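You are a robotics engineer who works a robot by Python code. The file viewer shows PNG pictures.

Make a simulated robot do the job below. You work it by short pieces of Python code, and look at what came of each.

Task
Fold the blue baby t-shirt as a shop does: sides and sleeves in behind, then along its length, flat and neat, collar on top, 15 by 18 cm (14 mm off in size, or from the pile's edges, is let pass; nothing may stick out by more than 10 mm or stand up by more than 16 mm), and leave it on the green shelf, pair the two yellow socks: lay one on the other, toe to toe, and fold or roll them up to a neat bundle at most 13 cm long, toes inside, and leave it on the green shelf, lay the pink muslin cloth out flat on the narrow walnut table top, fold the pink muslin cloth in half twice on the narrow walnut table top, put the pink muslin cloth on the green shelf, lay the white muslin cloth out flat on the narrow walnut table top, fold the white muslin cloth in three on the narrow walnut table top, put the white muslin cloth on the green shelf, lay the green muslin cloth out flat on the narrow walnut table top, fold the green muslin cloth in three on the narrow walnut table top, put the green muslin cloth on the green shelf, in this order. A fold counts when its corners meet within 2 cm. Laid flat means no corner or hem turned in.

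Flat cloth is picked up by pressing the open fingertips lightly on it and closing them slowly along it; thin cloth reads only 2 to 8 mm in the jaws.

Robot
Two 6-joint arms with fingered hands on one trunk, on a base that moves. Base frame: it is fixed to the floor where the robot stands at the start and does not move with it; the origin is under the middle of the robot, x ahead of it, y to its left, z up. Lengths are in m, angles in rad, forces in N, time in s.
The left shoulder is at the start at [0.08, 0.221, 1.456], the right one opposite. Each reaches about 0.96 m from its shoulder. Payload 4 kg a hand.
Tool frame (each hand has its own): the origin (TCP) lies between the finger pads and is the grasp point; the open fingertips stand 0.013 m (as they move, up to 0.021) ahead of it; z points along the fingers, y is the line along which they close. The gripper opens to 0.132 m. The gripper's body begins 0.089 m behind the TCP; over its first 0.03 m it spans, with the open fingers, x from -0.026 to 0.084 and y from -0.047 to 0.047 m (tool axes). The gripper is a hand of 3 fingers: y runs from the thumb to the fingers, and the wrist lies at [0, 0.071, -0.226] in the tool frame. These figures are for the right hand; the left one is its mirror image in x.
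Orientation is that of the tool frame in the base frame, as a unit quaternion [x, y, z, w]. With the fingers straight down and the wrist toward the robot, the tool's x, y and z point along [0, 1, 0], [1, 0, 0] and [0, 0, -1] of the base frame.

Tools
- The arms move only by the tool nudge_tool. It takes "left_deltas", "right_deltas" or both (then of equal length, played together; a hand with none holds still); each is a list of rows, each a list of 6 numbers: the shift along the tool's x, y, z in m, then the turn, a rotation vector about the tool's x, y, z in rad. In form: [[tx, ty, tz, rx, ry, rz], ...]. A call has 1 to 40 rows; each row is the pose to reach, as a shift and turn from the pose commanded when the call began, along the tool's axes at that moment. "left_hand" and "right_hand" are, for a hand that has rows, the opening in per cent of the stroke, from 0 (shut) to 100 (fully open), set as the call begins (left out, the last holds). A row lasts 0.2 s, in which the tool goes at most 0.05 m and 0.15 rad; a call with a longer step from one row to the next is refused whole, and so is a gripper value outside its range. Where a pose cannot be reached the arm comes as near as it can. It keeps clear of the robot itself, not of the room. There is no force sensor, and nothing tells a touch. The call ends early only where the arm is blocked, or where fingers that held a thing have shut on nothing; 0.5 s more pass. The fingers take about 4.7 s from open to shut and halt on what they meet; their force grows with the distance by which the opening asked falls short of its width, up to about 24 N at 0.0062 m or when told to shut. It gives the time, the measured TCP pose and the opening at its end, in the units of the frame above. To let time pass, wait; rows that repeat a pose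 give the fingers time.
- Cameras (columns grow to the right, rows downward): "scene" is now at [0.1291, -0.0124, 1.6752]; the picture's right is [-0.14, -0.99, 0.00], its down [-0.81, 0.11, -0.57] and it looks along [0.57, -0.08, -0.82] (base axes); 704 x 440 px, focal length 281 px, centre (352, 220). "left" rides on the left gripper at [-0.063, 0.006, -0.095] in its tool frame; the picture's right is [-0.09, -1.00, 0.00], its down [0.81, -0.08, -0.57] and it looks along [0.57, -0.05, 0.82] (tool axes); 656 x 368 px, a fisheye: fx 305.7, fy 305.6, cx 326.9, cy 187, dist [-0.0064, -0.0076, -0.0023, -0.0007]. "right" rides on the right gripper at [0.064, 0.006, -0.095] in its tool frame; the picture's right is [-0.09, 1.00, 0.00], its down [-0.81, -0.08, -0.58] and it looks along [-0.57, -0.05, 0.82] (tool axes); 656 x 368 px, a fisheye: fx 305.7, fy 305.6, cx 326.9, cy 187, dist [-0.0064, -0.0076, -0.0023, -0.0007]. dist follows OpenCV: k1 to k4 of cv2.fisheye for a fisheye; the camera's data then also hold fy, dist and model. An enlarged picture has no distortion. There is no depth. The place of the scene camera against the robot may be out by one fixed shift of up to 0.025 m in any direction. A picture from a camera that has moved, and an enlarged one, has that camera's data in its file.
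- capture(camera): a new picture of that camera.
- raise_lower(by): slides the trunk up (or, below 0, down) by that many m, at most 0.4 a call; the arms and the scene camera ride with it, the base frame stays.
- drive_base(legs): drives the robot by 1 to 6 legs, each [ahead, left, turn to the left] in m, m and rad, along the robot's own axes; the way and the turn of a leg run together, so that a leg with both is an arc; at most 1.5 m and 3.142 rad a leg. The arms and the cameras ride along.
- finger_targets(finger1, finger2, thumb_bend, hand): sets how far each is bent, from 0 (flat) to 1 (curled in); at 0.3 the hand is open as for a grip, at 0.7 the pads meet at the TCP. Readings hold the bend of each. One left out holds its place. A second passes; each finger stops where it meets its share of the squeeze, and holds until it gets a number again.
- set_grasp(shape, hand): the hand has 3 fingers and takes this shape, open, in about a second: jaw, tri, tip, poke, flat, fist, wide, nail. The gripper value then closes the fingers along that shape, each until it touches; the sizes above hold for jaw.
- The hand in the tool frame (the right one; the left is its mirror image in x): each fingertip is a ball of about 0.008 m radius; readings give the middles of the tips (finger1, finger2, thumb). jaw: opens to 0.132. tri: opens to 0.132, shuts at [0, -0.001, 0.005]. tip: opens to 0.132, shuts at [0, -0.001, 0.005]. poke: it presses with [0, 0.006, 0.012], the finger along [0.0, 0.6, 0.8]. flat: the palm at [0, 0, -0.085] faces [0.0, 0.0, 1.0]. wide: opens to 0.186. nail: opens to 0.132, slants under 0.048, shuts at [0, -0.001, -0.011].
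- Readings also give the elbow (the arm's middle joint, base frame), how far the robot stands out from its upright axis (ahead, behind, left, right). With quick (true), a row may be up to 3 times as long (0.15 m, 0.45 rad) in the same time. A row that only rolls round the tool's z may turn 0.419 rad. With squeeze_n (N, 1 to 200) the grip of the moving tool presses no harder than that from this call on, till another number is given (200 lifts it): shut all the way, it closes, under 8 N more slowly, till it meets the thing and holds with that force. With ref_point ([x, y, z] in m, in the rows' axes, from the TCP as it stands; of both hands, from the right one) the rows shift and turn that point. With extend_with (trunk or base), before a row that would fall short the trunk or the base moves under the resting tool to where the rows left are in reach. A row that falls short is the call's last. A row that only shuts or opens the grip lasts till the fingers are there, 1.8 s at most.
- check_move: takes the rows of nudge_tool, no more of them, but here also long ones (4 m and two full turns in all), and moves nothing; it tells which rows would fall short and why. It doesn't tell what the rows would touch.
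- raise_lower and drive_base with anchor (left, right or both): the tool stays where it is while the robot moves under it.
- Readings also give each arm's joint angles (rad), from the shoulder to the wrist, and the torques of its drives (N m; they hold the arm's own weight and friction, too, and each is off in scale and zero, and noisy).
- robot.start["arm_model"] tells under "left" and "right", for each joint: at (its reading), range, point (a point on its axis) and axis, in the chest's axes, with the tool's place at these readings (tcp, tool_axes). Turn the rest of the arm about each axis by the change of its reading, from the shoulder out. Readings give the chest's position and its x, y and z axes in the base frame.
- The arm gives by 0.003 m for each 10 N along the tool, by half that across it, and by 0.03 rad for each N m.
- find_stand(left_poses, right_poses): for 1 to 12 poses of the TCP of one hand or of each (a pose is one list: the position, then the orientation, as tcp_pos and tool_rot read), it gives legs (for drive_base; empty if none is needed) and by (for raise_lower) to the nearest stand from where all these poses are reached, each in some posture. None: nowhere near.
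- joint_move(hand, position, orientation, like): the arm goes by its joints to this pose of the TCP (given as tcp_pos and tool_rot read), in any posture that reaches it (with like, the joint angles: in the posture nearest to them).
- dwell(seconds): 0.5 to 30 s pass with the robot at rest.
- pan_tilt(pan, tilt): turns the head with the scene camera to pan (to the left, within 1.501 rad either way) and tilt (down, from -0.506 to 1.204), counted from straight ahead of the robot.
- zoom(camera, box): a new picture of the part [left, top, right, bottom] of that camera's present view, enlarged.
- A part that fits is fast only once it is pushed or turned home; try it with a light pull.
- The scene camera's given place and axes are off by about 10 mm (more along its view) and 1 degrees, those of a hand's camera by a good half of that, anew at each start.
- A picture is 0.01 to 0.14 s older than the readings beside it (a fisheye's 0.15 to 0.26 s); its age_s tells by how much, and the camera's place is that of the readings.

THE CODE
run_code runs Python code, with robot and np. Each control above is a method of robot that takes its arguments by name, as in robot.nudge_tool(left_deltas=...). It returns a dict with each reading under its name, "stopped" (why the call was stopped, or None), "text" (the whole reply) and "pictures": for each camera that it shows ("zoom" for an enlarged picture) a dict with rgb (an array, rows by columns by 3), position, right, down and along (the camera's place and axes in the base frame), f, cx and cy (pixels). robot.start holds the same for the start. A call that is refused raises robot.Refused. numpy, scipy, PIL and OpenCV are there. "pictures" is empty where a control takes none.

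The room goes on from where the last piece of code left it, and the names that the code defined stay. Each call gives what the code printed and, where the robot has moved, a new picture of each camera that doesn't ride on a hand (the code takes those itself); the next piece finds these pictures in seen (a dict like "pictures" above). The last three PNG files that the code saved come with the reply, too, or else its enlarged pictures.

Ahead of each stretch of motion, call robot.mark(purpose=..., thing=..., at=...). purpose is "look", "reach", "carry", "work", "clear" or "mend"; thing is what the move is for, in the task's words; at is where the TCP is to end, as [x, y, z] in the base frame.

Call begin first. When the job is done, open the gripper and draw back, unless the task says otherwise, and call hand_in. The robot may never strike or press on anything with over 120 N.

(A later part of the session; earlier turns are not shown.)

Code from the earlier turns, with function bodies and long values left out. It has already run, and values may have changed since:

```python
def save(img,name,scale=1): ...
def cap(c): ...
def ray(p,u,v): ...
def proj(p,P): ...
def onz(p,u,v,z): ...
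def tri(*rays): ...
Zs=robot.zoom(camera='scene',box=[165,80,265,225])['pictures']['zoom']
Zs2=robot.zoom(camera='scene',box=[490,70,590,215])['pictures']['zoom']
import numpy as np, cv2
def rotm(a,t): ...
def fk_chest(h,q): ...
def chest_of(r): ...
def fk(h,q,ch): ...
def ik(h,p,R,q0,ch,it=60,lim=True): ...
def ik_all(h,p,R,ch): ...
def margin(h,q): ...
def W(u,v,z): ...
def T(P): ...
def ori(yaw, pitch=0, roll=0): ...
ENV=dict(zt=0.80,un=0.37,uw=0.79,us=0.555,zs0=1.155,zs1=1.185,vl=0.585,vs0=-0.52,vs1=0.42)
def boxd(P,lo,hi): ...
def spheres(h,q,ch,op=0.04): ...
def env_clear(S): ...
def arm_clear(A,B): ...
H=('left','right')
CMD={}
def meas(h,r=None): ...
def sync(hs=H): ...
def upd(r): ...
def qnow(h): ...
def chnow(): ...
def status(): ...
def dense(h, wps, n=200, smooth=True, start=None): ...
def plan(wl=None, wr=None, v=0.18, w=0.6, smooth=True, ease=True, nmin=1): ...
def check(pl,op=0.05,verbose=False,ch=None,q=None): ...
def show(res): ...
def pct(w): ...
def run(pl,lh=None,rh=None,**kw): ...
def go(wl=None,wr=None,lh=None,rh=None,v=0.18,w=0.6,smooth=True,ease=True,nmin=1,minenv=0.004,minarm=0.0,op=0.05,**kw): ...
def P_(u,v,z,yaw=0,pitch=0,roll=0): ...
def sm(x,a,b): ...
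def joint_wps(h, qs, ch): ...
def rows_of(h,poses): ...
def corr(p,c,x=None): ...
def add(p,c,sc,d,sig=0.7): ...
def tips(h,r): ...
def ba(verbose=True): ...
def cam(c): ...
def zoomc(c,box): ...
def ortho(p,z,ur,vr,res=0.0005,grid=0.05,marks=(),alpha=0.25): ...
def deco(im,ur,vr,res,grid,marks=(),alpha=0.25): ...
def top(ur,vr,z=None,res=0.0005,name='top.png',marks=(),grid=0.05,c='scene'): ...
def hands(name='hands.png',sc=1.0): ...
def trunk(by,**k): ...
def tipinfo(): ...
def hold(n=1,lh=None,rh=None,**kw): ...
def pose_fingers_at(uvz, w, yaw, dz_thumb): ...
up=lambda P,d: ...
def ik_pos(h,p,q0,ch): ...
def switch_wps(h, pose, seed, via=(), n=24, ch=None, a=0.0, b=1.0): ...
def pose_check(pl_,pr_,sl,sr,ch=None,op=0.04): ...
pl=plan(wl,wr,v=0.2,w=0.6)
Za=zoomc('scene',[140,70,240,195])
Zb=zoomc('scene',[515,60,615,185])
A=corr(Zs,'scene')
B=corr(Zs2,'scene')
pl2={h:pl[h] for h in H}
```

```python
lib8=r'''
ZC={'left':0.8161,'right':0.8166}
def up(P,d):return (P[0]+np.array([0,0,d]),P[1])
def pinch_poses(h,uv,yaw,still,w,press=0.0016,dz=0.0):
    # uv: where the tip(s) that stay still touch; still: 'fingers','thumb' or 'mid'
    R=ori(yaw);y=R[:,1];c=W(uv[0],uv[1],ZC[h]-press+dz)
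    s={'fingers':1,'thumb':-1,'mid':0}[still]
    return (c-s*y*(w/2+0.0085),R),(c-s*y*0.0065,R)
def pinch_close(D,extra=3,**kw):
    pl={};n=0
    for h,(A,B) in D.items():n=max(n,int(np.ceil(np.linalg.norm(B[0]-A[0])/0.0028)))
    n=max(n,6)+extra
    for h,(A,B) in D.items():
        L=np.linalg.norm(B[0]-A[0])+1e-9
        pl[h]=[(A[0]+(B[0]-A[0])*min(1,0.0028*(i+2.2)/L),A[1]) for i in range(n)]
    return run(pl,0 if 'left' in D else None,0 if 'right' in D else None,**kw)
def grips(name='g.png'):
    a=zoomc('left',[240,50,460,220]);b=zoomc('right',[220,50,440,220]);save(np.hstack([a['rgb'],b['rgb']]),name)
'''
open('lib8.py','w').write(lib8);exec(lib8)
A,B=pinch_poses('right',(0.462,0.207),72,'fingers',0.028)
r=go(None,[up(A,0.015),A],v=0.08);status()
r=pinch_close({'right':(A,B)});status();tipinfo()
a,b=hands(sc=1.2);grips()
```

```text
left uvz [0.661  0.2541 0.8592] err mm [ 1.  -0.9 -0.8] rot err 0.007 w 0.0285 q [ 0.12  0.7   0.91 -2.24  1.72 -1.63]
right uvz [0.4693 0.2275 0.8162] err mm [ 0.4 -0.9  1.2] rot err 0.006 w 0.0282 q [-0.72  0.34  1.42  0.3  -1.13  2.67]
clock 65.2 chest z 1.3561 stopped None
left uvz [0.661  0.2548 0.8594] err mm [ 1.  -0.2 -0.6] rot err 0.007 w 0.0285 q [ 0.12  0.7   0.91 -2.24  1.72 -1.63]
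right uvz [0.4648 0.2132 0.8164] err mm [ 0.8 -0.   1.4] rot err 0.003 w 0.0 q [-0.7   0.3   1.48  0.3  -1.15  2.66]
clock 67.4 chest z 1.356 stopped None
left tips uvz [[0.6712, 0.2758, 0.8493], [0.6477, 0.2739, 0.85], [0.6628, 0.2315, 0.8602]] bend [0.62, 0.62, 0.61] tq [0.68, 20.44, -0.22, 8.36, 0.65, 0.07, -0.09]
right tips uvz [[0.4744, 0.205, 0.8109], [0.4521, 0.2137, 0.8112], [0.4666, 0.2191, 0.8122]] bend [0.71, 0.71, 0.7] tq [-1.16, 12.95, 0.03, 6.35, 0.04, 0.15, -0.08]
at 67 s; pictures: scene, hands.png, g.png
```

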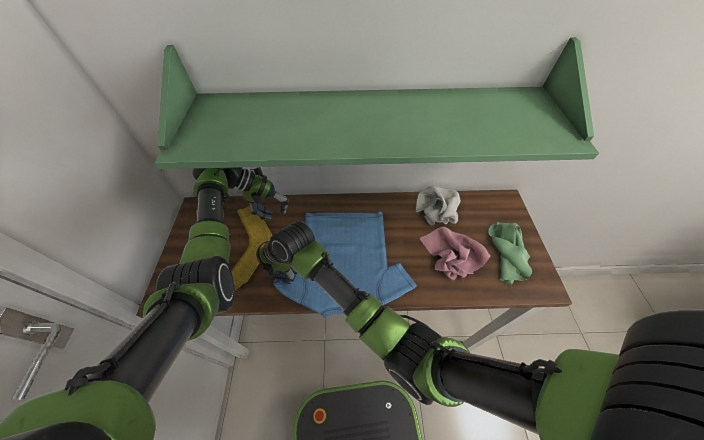

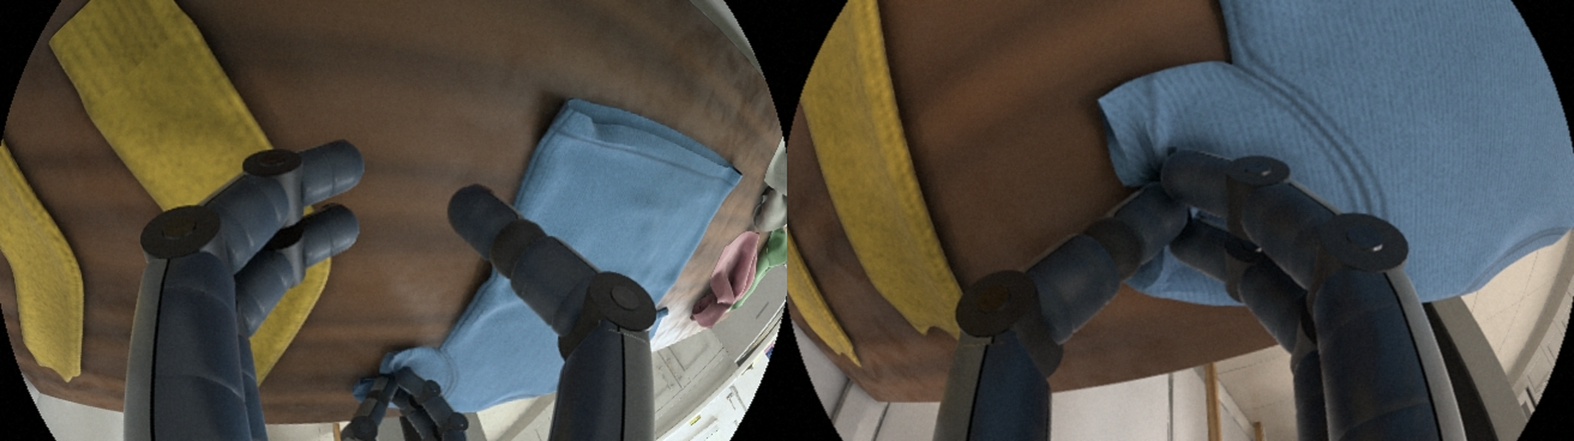

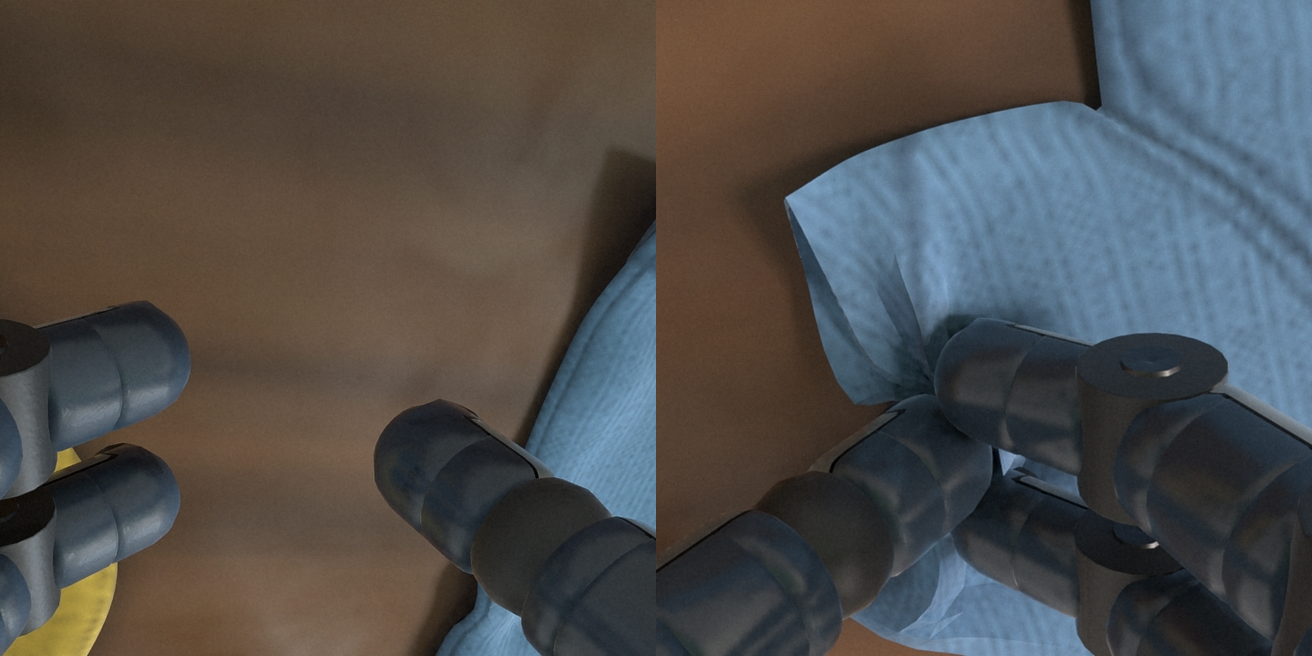

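```python
AL,BL=pinch_poses('left',(0.672,0.131),-90,'thumb',0.028)
r=go([P_(0.662,0.24,0.857,-86,0,-10),up(AL,0.025)],[P_(0.464,0.208,0.835,74,0,8),P_(0.463,0.185,0.85,78,0,20)],v=0.08,op=0.03);status()
a,b=hands(sc=1.2);grips()
```

```text
left uvz [0.6731 0.1529 0.8388] err mm [ 1.1 -0.6 -0.7] rot err 0.004 w 0.0285 q [-0.12  0.71  0.89 -2.44  1.59 -1.55]
right uvz [0.4637 0.1842 0.8495] err mm [ 0.7 -0.8 -0.5] rot err 0.002 w 0.0 q [-0.52  0.13  1.7   0.76 -1.09  2.35]
clock 69.7 chest z 1.356 stopped None
at 70 s; pictures: scene, hands.png, g.png
```

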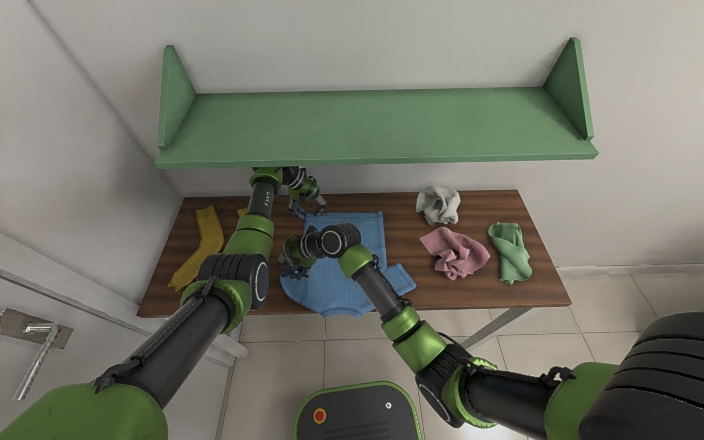

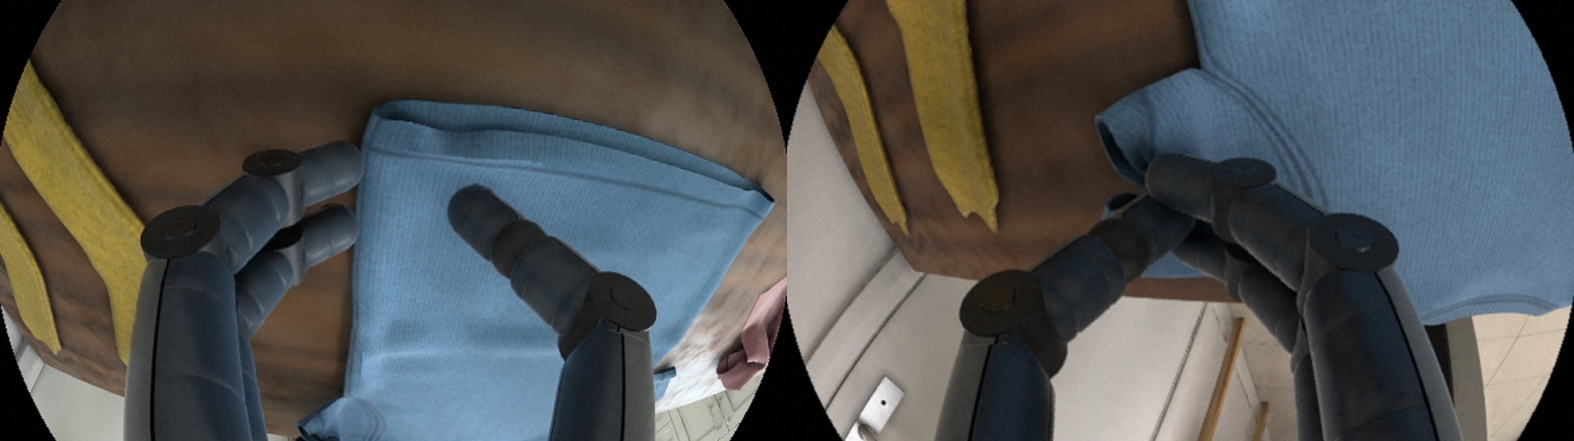

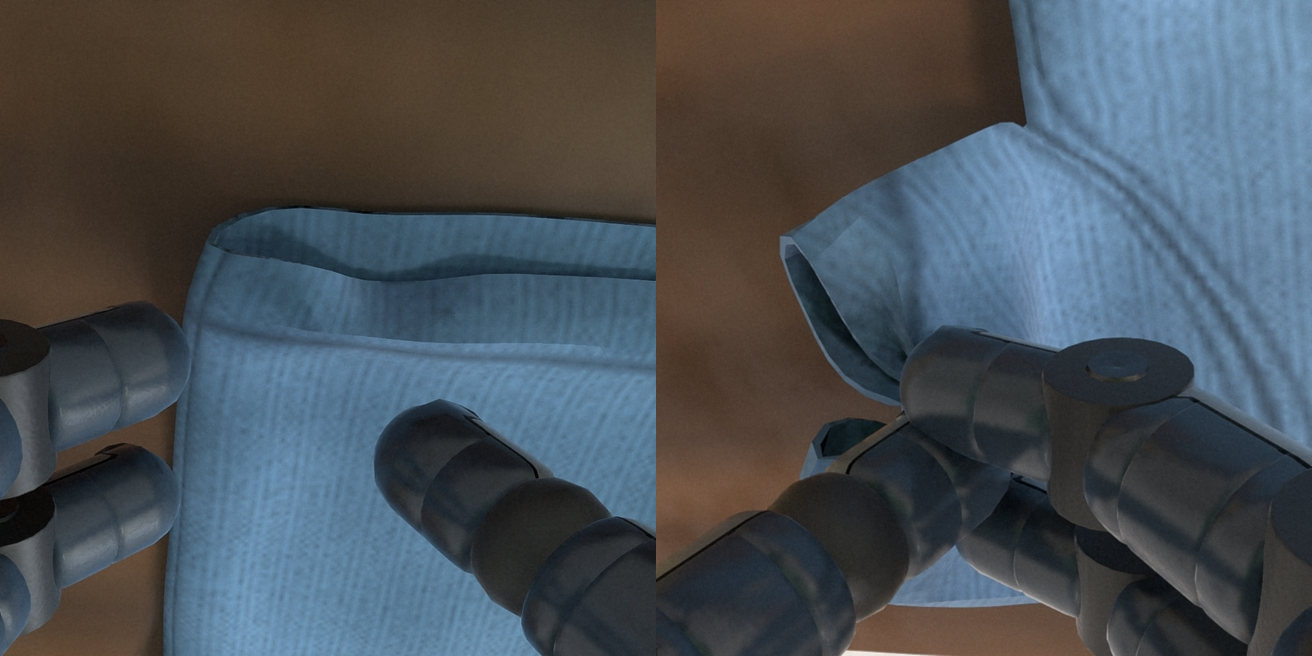

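```python
r=go([AL],None,v=0.06,op=0.03);status()
r=pinch_close({'left':(AL,BL)});status();tipinfo()
a,b=hands(sc=1.2);grips()
```

```text
left uvz [0.6735 0.1522 0.8151] err mm [ 1.5 -1.3  0.6] rot err 0.006 w 0.0285 q [-0.12  0.72  0.78 -2.44  1.52 -1.61]
right uvz [0.4634 0.1842 0.8495] err mm [ 0.4 -0.8 -0.5] rot err 0.002 w 0.0 q [-0.52  0.13  1.7   0.76 -1.09  2.34]
clock 71.2 chest z 1.356 stopped None
left uvz [0.6736 0.1364 0.8156] err mm [ 1.6 -1.1  1.1] rot err 0.004 w 0.0 q [-0.14  0.72  0.79 -2.44  1.5  -1.59]
right uvz [0.4634 0.1833 0.849 ] err mm [ 0.4 -1.7 -1. ] rot err 0.002 w 0.0 q [-0.52  0.13  1.7   0.76 -1.09  2.34]
clock 73.2 chest z 1.356 stopped None
left tips uvz [[0.6859, 0.1407, 0.8095], [0.6615, 0.1415, 0.8096], [0.673, 0.129, 0.8116]] bend [0.71, 0.71, 0.7] tq [0.94, 18.4, -0.3, 6.99, 0.09, -0.05, -0.1]
right tips uvz [[0.475, 0.182, 0.8461], [0.4508, 0.1843, 0.8439], [0.4644, 0.1875, 0.8466]] bend [0.73, 0.71, 0.7] tq [-1.14, 13.39, 0.17, 9.02, 0.54, 0.44, -0.09]
at 73 s; pictures: scene, hands.png, g.png
```

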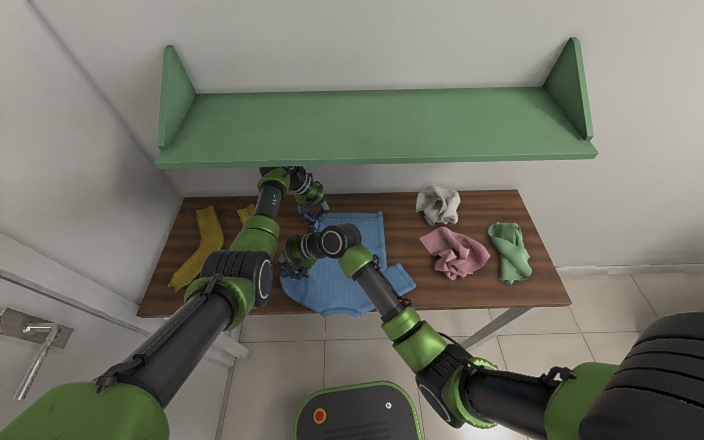

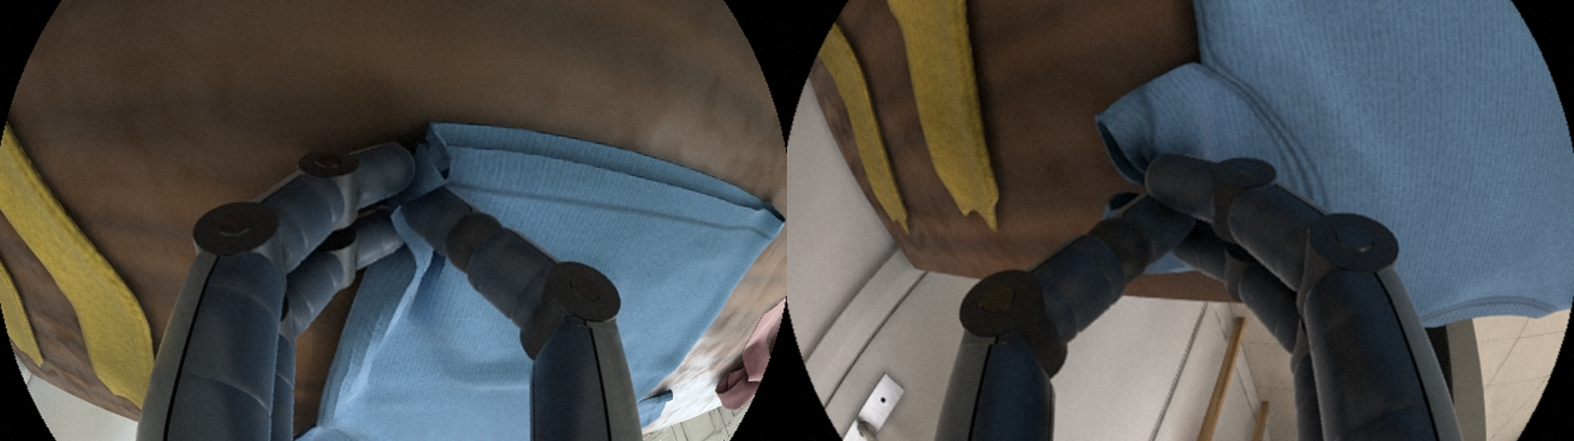

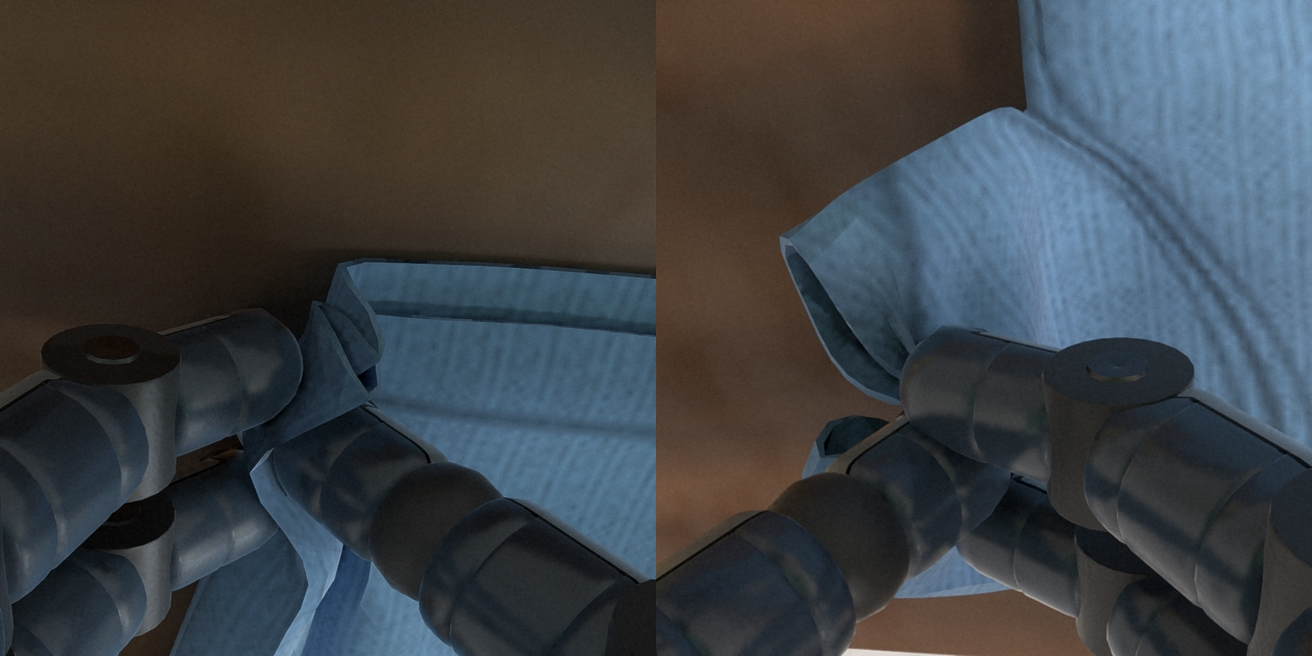

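```python
robot.mark(purpose='work',thing='blue baby t-shirt (fold the left side in)',at=W(0.458,0.04,0.83).tolist())
wl=[P_(0.672,0.133,0.827,-90),P_(0.672,0.121,0.834,-90),P_(0.671,0.108,0.833,-90),P_(0.671,0.100,0.826,-90)]
wr=[P_(0.462,0.160,0.882,83,0,20),P_(0.461,0.115,0.892,90,0,20),P_(0.459,0.068,0.868,98,0,20),P_(0.458,0.038,0.830,104,0,20)]
r=go(wl,wr,v=0.08,op=0.0);status()
a,b=hands(sc=1.2)
zp=top((0.30,0.80),(-0.25,0.33),res=0.0006)
```

```text
left uvz [0.6718 0.0991 0.8254] err mm [ 0.8 -0.9 -0.6] rot err 0.004 w 0.0 q [-0.21  0.72  0.83 -2.44  1.49 -1.52]
right uvz [0.4579 0.0371 0.8293] err mm [-0.1 -0.9 -0.7] rot err 0.006 w 0.0 q [-0.17  0.01  1.78  1.03 -1.6   1.71]
clock 77.1 chest z 1.356 stopped None
at 77 s; pictures: scene, hands.png, top.png
```

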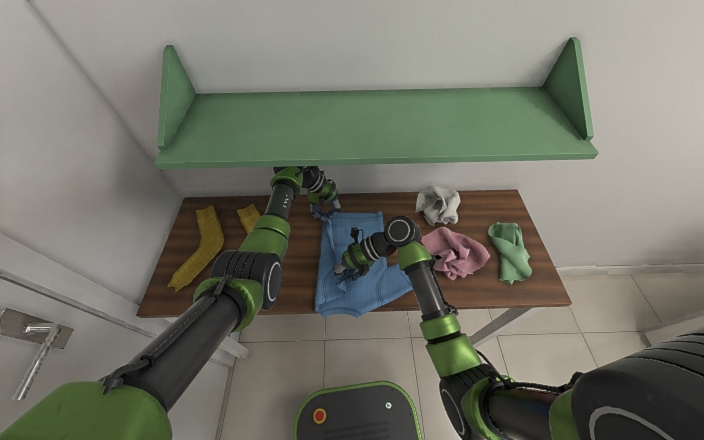

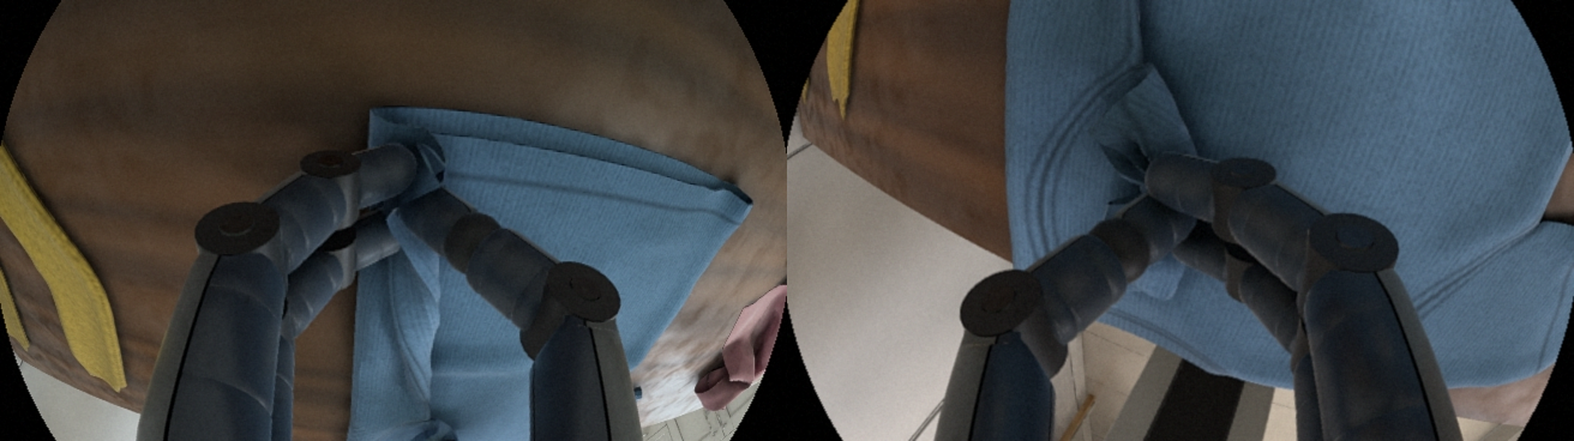

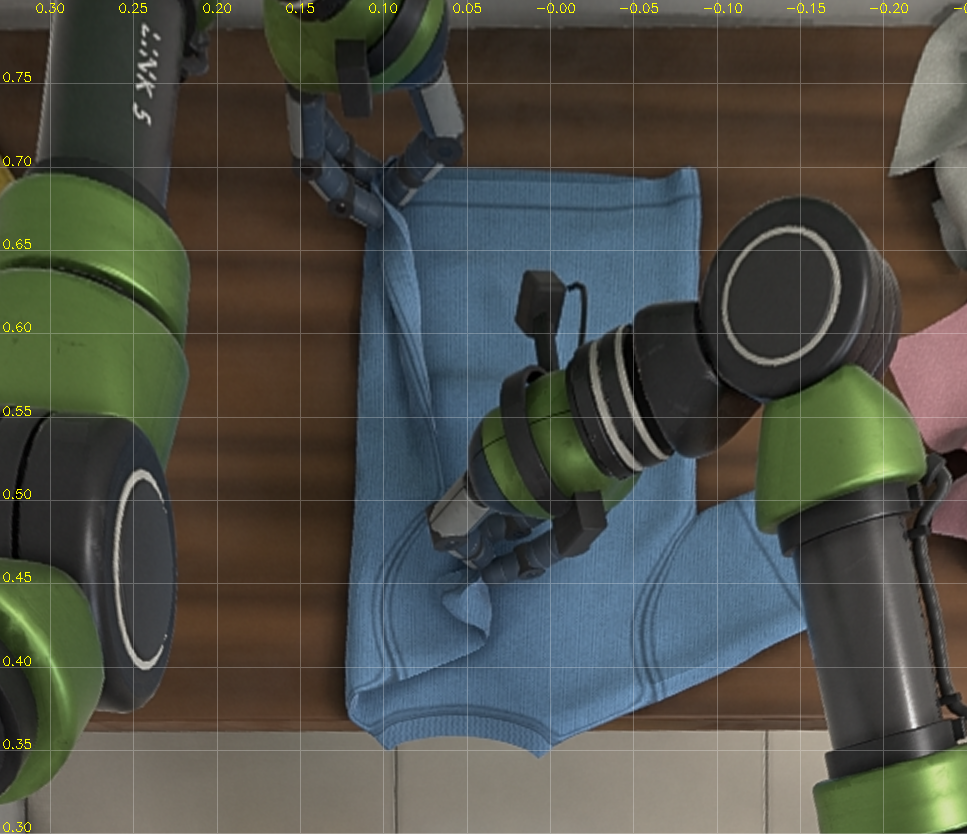

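```python
robot.mark(purpose='clear',thing='blue baby t-shirt (left side)',at=W(0.455,-0.04,0.86).tolist())
wl=[P_(0.671,0.085,0.8245,-90,0,-3),P_(0.670,0.035,0.8245,-90,0,-5),P_(0.66,0.025,0.86,-90,0,-5)]
wr=[P_(0.457,0.022,0.826,104,0,6),P_(0.452,-0.04,0.8245,104,0,-3),P_(0.452,-0.05,0.86,100,0,0)]
pl=plan(wl,wr,v=0.05,w=0.4);pl={h:[CMD[h]]*1+pl[h] for h in H};show(check(pl,0.028))
r=run(pl,0.028,0.028);status()
a,b=hands(sc=1.2)
zp=top((0.30,0.80),(-0.25,0.33),res=0.0006)
```

```text
{'ik': 0, 'mar': (0.17, 'right', 15, [-0.14, 0.02, 1.96, 0.72, -1.84, 1.89]), 'env': (0.022, 'wrist', 'shelf', 'left', 16), 'arm': (0.097, 'palm', 'cam', 16), 'jump': 0.07, 'N': 17} {'left': [-0.29, 0.7, 0.93, -2.37, 1.49, -1.4], 'right': [-0.14, 0.02, 1.97, 0.73, -1.84, 1.9]}
left uvz [0.6605 0.0244 0.8591] err mm [ 0.5 -0.6 -0.9] rot err 0.002 w 0.028 q [-0.3   0.69  0.95 -2.37  1.49 -1.39]
right uvz [ 0.4527 -0.0507  0.8593] err mm [ 0.7 -0.7 -0.7] rot err 0.005 w 0.0277 q [-0.14  0.01  1.98  0.73 -1.85  1.9 ]
clock 81.7 chest z 1.356 stopped None
at 82 s; pictures: scene, hands.png, top.png
```

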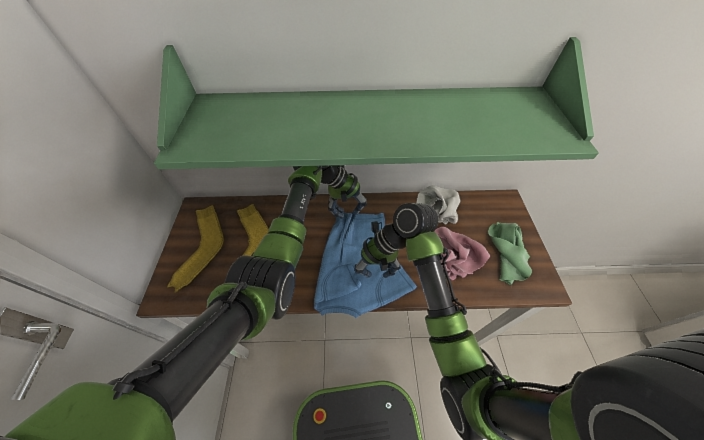

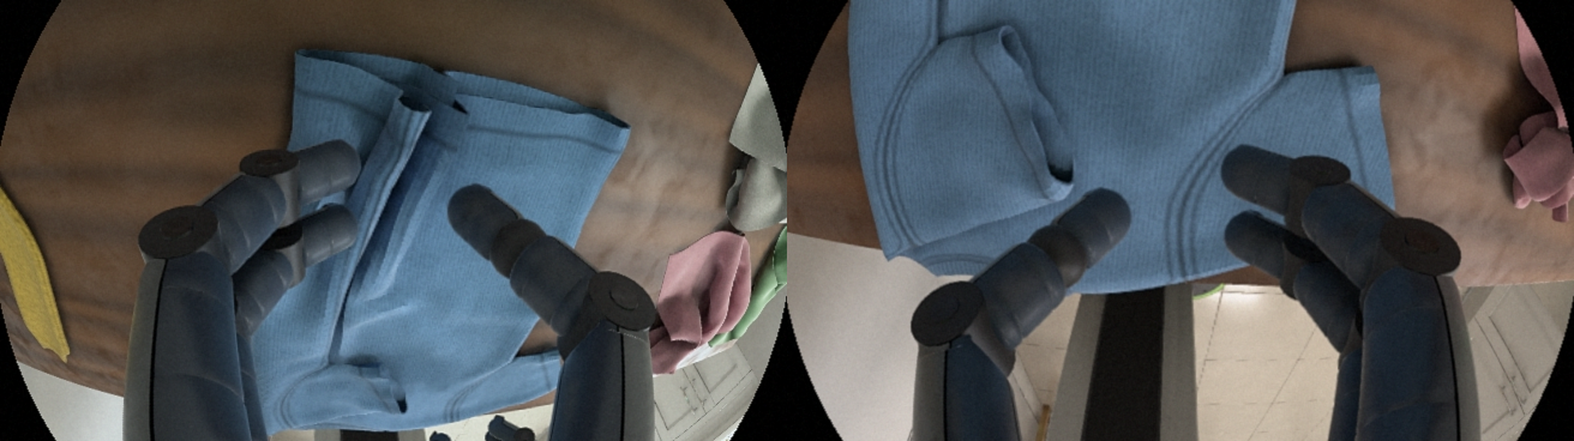

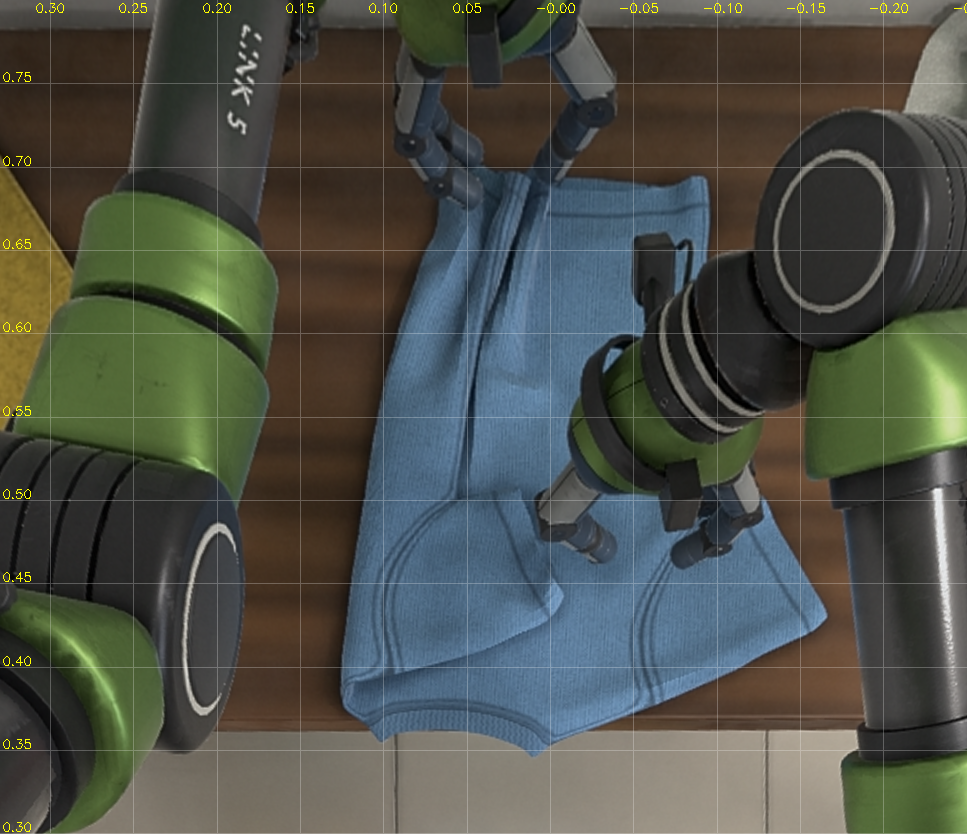

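```python
a2=zoomc('left',[220,20,440,190]);save(a2['rgb'],'g.png',1.6)
z4=zoomc('scene',[320,200,390,265]);save(z4['rgb'],'g2.png',1.6)
save(ortho(a,0.81,(0.48,0.74),(-0.12,0.16),0.0004),'g3.png')
```

```text
at 82 s; pictures: g.png, g2.png, g3.png
```

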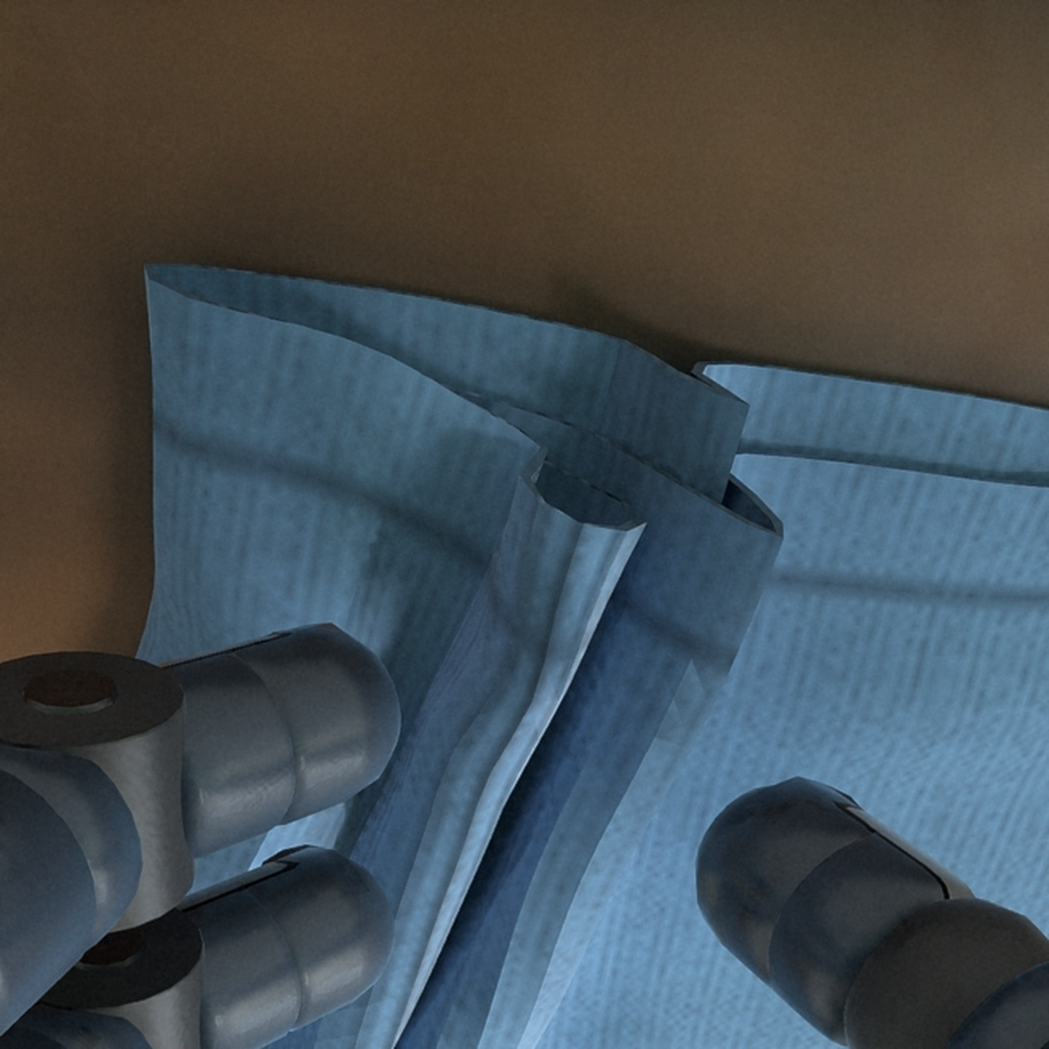

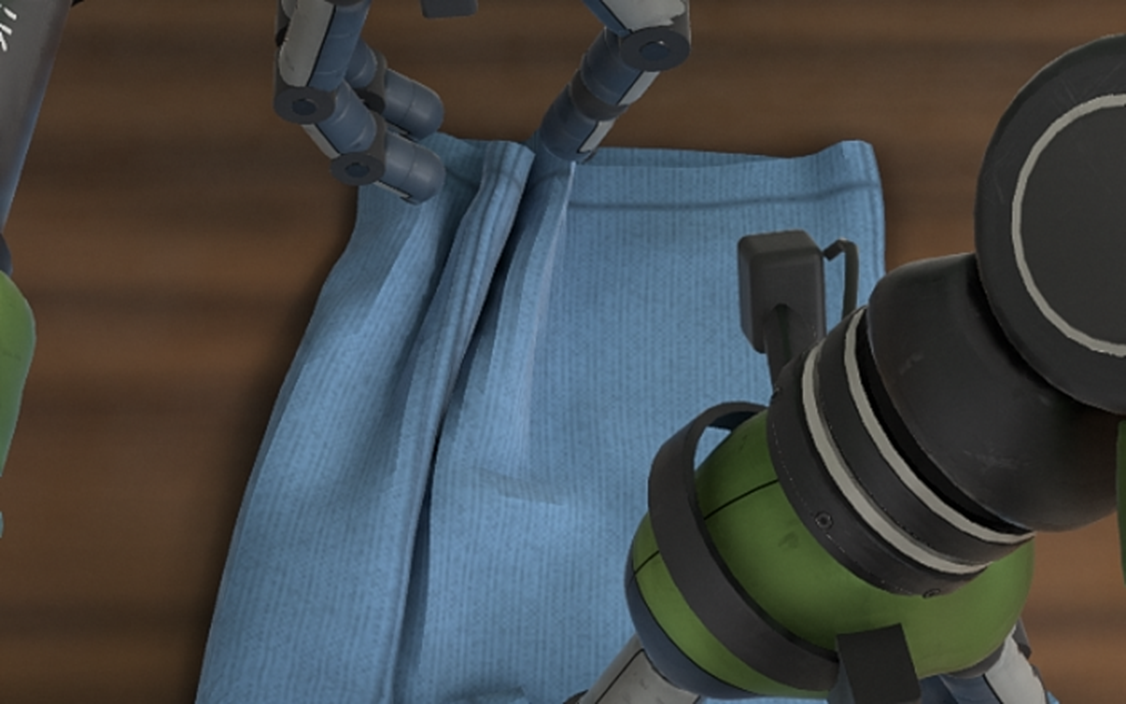

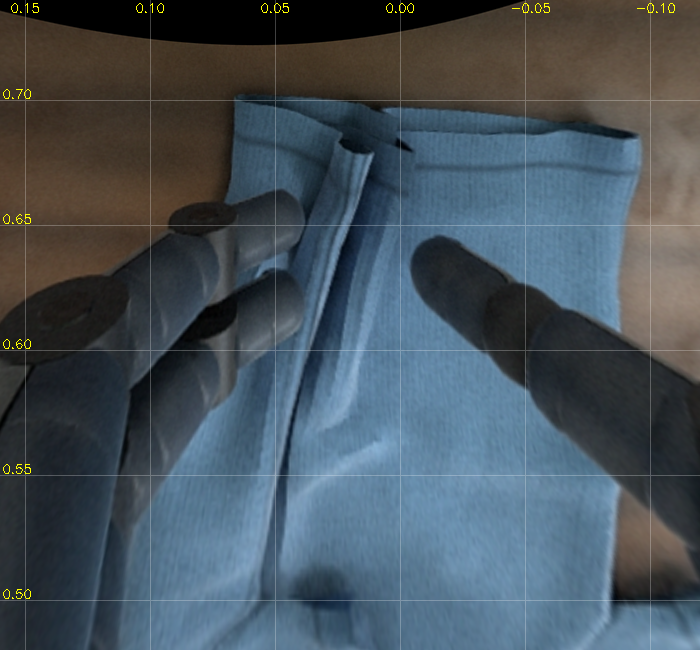

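```python
lib9=r'''
def tips_pose(mid_f,thumb):
    # pose and opening that put the middle between the finger balls and the thumb ball at these table points (ball centres)
    f=W(*mid_f);t=W(*thumb);d=np.linalg.norm(f-t);w=d-0.017
    y=(f-t)/d;z=np.array([0,0,-1.]);z=z-(z@y)*y;z/=np.linalg.norm(z);x=np.cross(y,z)
    R=np.array([x,y,z]).T@rotm([1,0,0],-0.001/d)
    return (f-R@np.array([0,w/2+0.008,0.005]),R),w
def spread(D,lead=2.2,extra=1):
    # D[h]=(f0,t0,f1,t1): ball centres at the start and the end; the opening changes at 5.6 mm a row
    pl={};op={};n=0;dw={}
    for h,(f0,t0,f1,t1) in D.items():
        op[h]=tips_pose(f1,t1)[1];dw[h]=abs(op[h]-tips_pose(f0,t0)[1]);n=max(n,int(np.ceil(dw[h]/0.0056))+extra)
    for h,(f0,t0,f1,t1) in D.items():
        f0,t0,f1,t1=map(np.array,(f0,t0,f1,t1));pl[h]=[]
        for i in range(n):
            s=min(1,0.0056*(i+lead)/dw[h]);pl[h].append(tips_pose(f0+(f1-f0)*s,t0+(t1-t0)*s)[0])
    res=check(pl,max(op.values()))
    if res['ik']>0.002 or res['env'][0]<0.003 or res['arm'][0]<0:show(res);raise RuntimeError('check')
    return run(pl,op.get('left'),op.get('right'))
'''
open('lib9.py','w').write(lib9);exec(lib9)
robot.mark(purpose='mend',thing='blue baby t-shirt (pull the pleat out of the hem)',at=W(0.667,0.03,0.817).tolist())
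f0=(0.668,0.050,0.8125);t0=(0.664,-0.04,0.8100);f1=(0.670,0.098,0.8125)
A,w0=tips_pose(f0,t0);print(w0)
r=go([up(A,0.04),up(A,0.015),A],None,lh=w0,v=0.035,op=w0);status();tipinfo()
r=spread({'left':(f0,t0,f1,t0)});status();tipinfo()
a,b=hands(sc=1.2)
zp=top((0.30,0.80),(-0.25,0.33),res=0.0006)
```

```text
0.07312352634024037
left uvz [0.6671 0.0044 0.8169] err mm [ 1.1 -1.   1.1] rot err 0.002 w 0.0733 q [-0.37  0.81  0.64 -2.48  1.34 -1.48]
right uvz [ 0.4521 -0.0508  0.8596] err mm [ 0.1 -0.8 -0.4] rot err 0.005 w 0.0277 q [-0.14  0.01  1.98  0.73 -1.85  1.9 ]
clock 84.5 chest z 1.3561 stopped None
left tips uvz [[0.6812, 0.0488, 0.8134], [0.6573, 0.0483, 0.8138], [0.6648, -0.041, 0.8116]] bend [0.48, 0.48, 0.48] tq [1.58, 20.44, -0.23, 7.1, 0.17, -0.41, -0.24]
right tips uvz [[0.4674, -0.0708, 0.8554], [0.4435, -0.0747, 0.8549], [0.4477, -0.0287, 0.8552]] bend [0.62, 0.62, 0.62] tq [-0.66, 10.62, -0.54, 7.76, 0.44, 0.18, -0.19]
left uvz [0.668  0.0291 0.8156] err mm [ 0.9 -0.3 -0.2] rot err 0.007 w 0.1232 q [-0.32  0.78  0.7  -2.46  1.39 -1.5 ]
right uvz [ 0.4524 -0.0506  0.8596] err mm [ 0.4 -0.6 -0.4] rot err 0.005 w 0.0277 q [-0.14  0.01  1.98  0.73 -1.85  1.9 ]
clock 86.8 chest z 1.356 stopped None
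left tips uvz [[0.6833, 0.096, 0.8105], [0.6594, 0.0982, 0.8121], [0.6648, -0.0433, 0.8103]] bend [0.34, 0.33, 0.32] tq [-0.08, 20.64, -0.18, 7.34, 0.23, -0.06, -0.06]
right tips uvz [[0.4677, -0.0705, 0.8554], [0.4438, -0.0744, 0.8549], [0.448, -0.0284, 0.8552]] bend [0.62, 0.62, 0.62] tq [-0.73, 9.96, 0.33, 8.85, 0.44, 0.16, -0.1]
at 87 s; pictures: scene, hands.png, top.png
```

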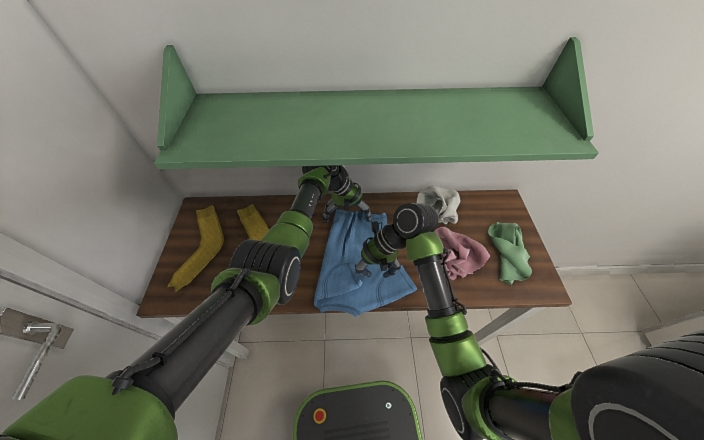

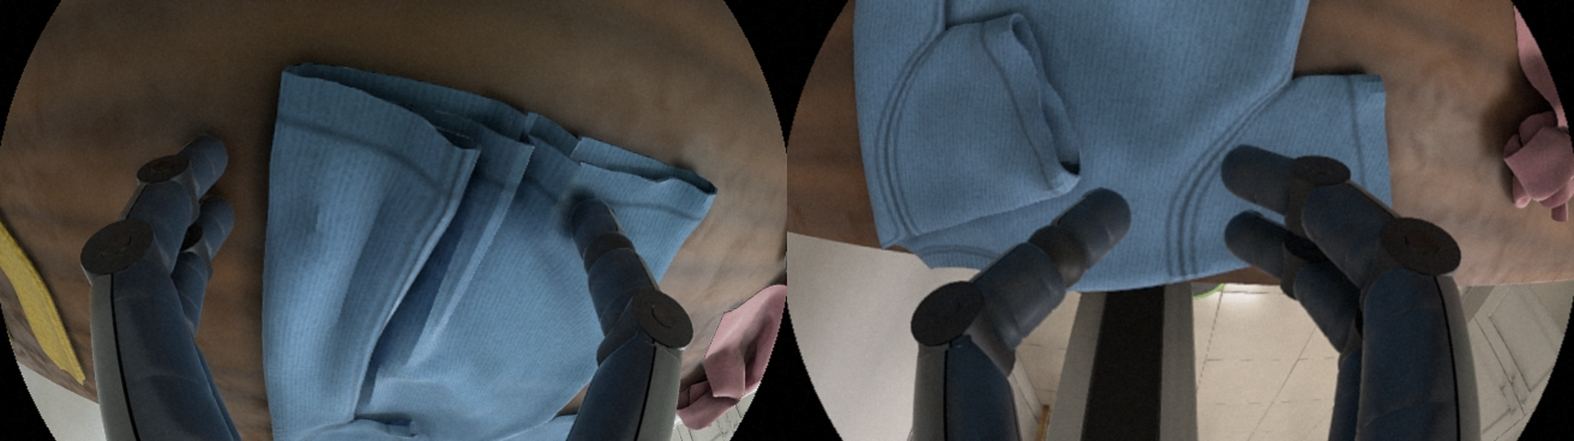

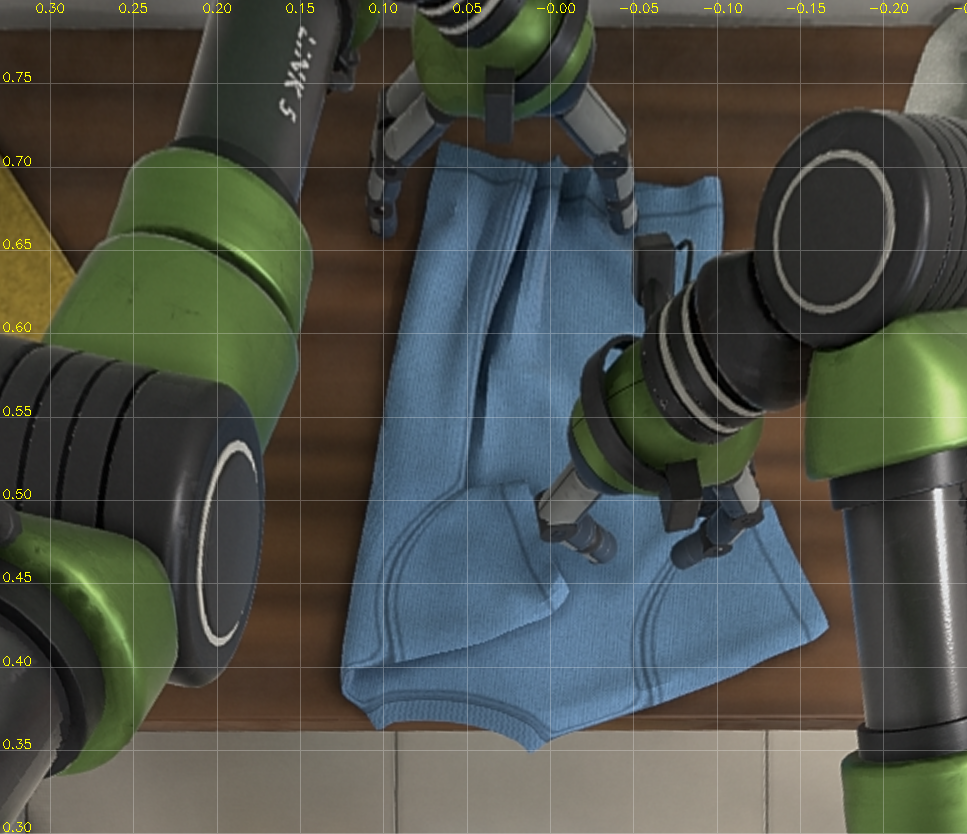

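```python
f0=(0.668,0.053,0.8088);t0=(0.660,-0.043,0.8094);f1=(0.671,0.091,0.8088)
A,w0=tips_pose(f0,t0);print(w0)
c=CMD['left']
pl=plan([up(c,0.03),up(A,0.035),up(A,0.03)],None,v=0.045);pl['left']+=[up(A,0.03)]*1;print(len(pl['left']))
r=run({'left':[up(c,0.012),up(c,0.028)]})
r=go([up(A,0.034),up(A,0.026),A],None,lh=w0,v=0.03,op=0.11);status();tipinfo()
a2=zoomc('left',[170,20,500,220]);save(a2['rgb'],'g.png',1.3)
```

```text
0.07933462513551395
10
left uvz [0.6649 0.0047 0.8169] err mm [ 0.9 -0.8  3.3] rot err 0.005 w 0.0806 q [-0.36  0.81  0.63 -2.45  1.36 -1.52]
right uvz [ 0.4515 -0.051   0.8598] err mm [-0.5 -1.  -0.2] rot err 0.005 w 0.0277 q [-0.14  0.01  1.98  0.73 -1.85  1.9 ]
clock 90.6 chest z 1.3562 stopped None
left tips uvz [[0.6808, 0.0511, 0.8131], [0.6566, 0.0537, 0.8124], [0.6612, -0.0442, 0.813]] bend [0.46, 0.46, 0.45] tq [0.99, 18.76, -0.31, 6.1, 0.04, -0.35, -0.31]
right tips uvz [[0.4667, -0.0709, 0.8556], [0.4428, -0.0748, 0.8551], [0.447, -0.0289, 0.8554]] bend [0.62, 0.62, 0.62] tq [-0.95, 10.87, -0.12, 7.72, 0.44, 0.25, -0.2]
at 91 s; pictures: scene, g.png
```

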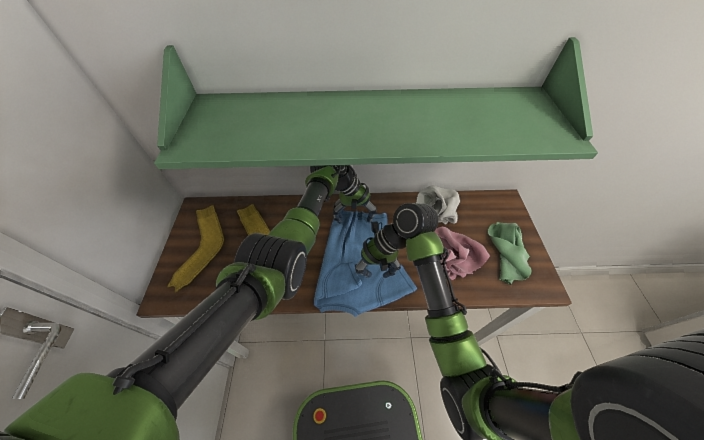

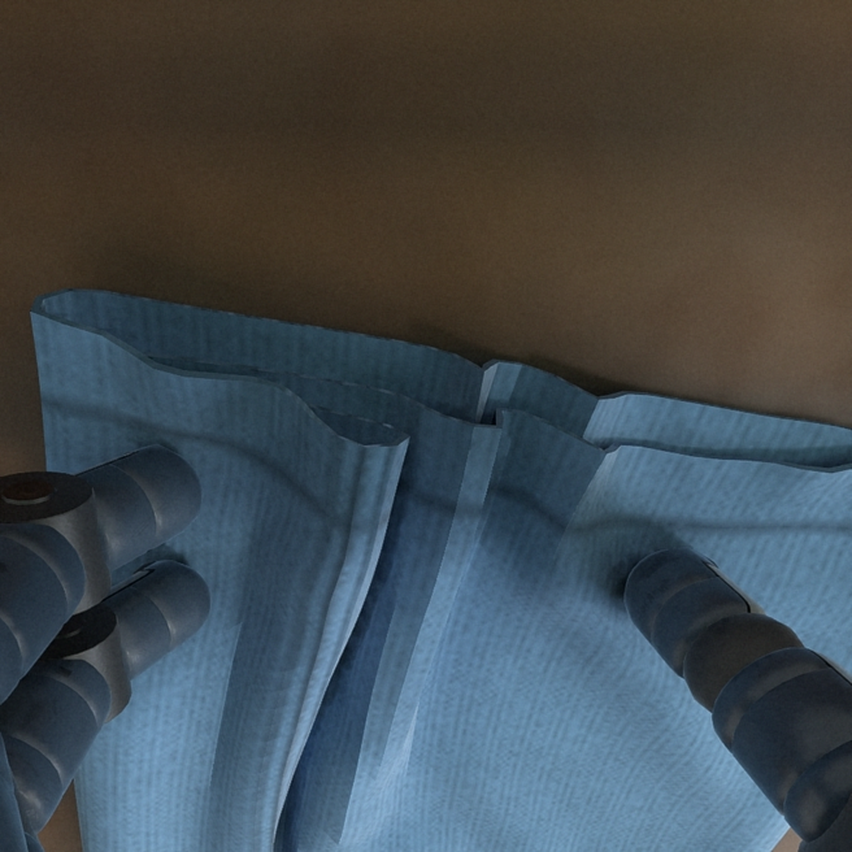

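```python
f0=(0.668,0.053,0.8096);t0=(0.660,-0.043,0.8102);f1=(0.671,0.091,0.8096)
r=spread({'left':(f0,t0,f1,t0)},lead=1.6);status();tipinfo()
a2=zoomc('left',[130,20,560,280]);save(a2['rgb'],'g.png',1.3)
zp=top((0.30,0.80),(-0.25,0.33),res=0.0006)
```

```text
left uvz [0.6667 0.0239 0.8152] err mm [ 1.2 -0.5  0.8] rot err 0.005 w 0.0766 q [-0.33  0.79  0.66 -2.45  1.4  -1.54]
right uvz [ 0.4523 -0.0508  0.8596] err mm [ 0.3 -0.8 -0.4] rot err 0.005 w 0.0277 q [-0.14  0.01  1.98  0.73 -1.85  1.9 ]
clock 92.6 chest z 1.356 stopped None
left tips uvz [[0.6824, 0.0724, 0.81], [0.6588, 0.0737, 0.8107], [0.6633, -0.02, 0.8107]] bend [0.45, 0.45, 0.49] tq [0.02, 19.53, -0.19, 6.93, 0.56, 0.01, -0.05]
right tips uvz [[0.4676, -0.0707, 0.8554], [0.4437, -0.0746, 0.8549], [0.4479, -0.0287, 0.8552]] bend [0.62, 0.62, 0.62] tq [-1.23, 9.86, -0.23, 8.36, 0.45, 0.25, -0.11]
at 93 s; pictures: scene, g.png, top.png
```

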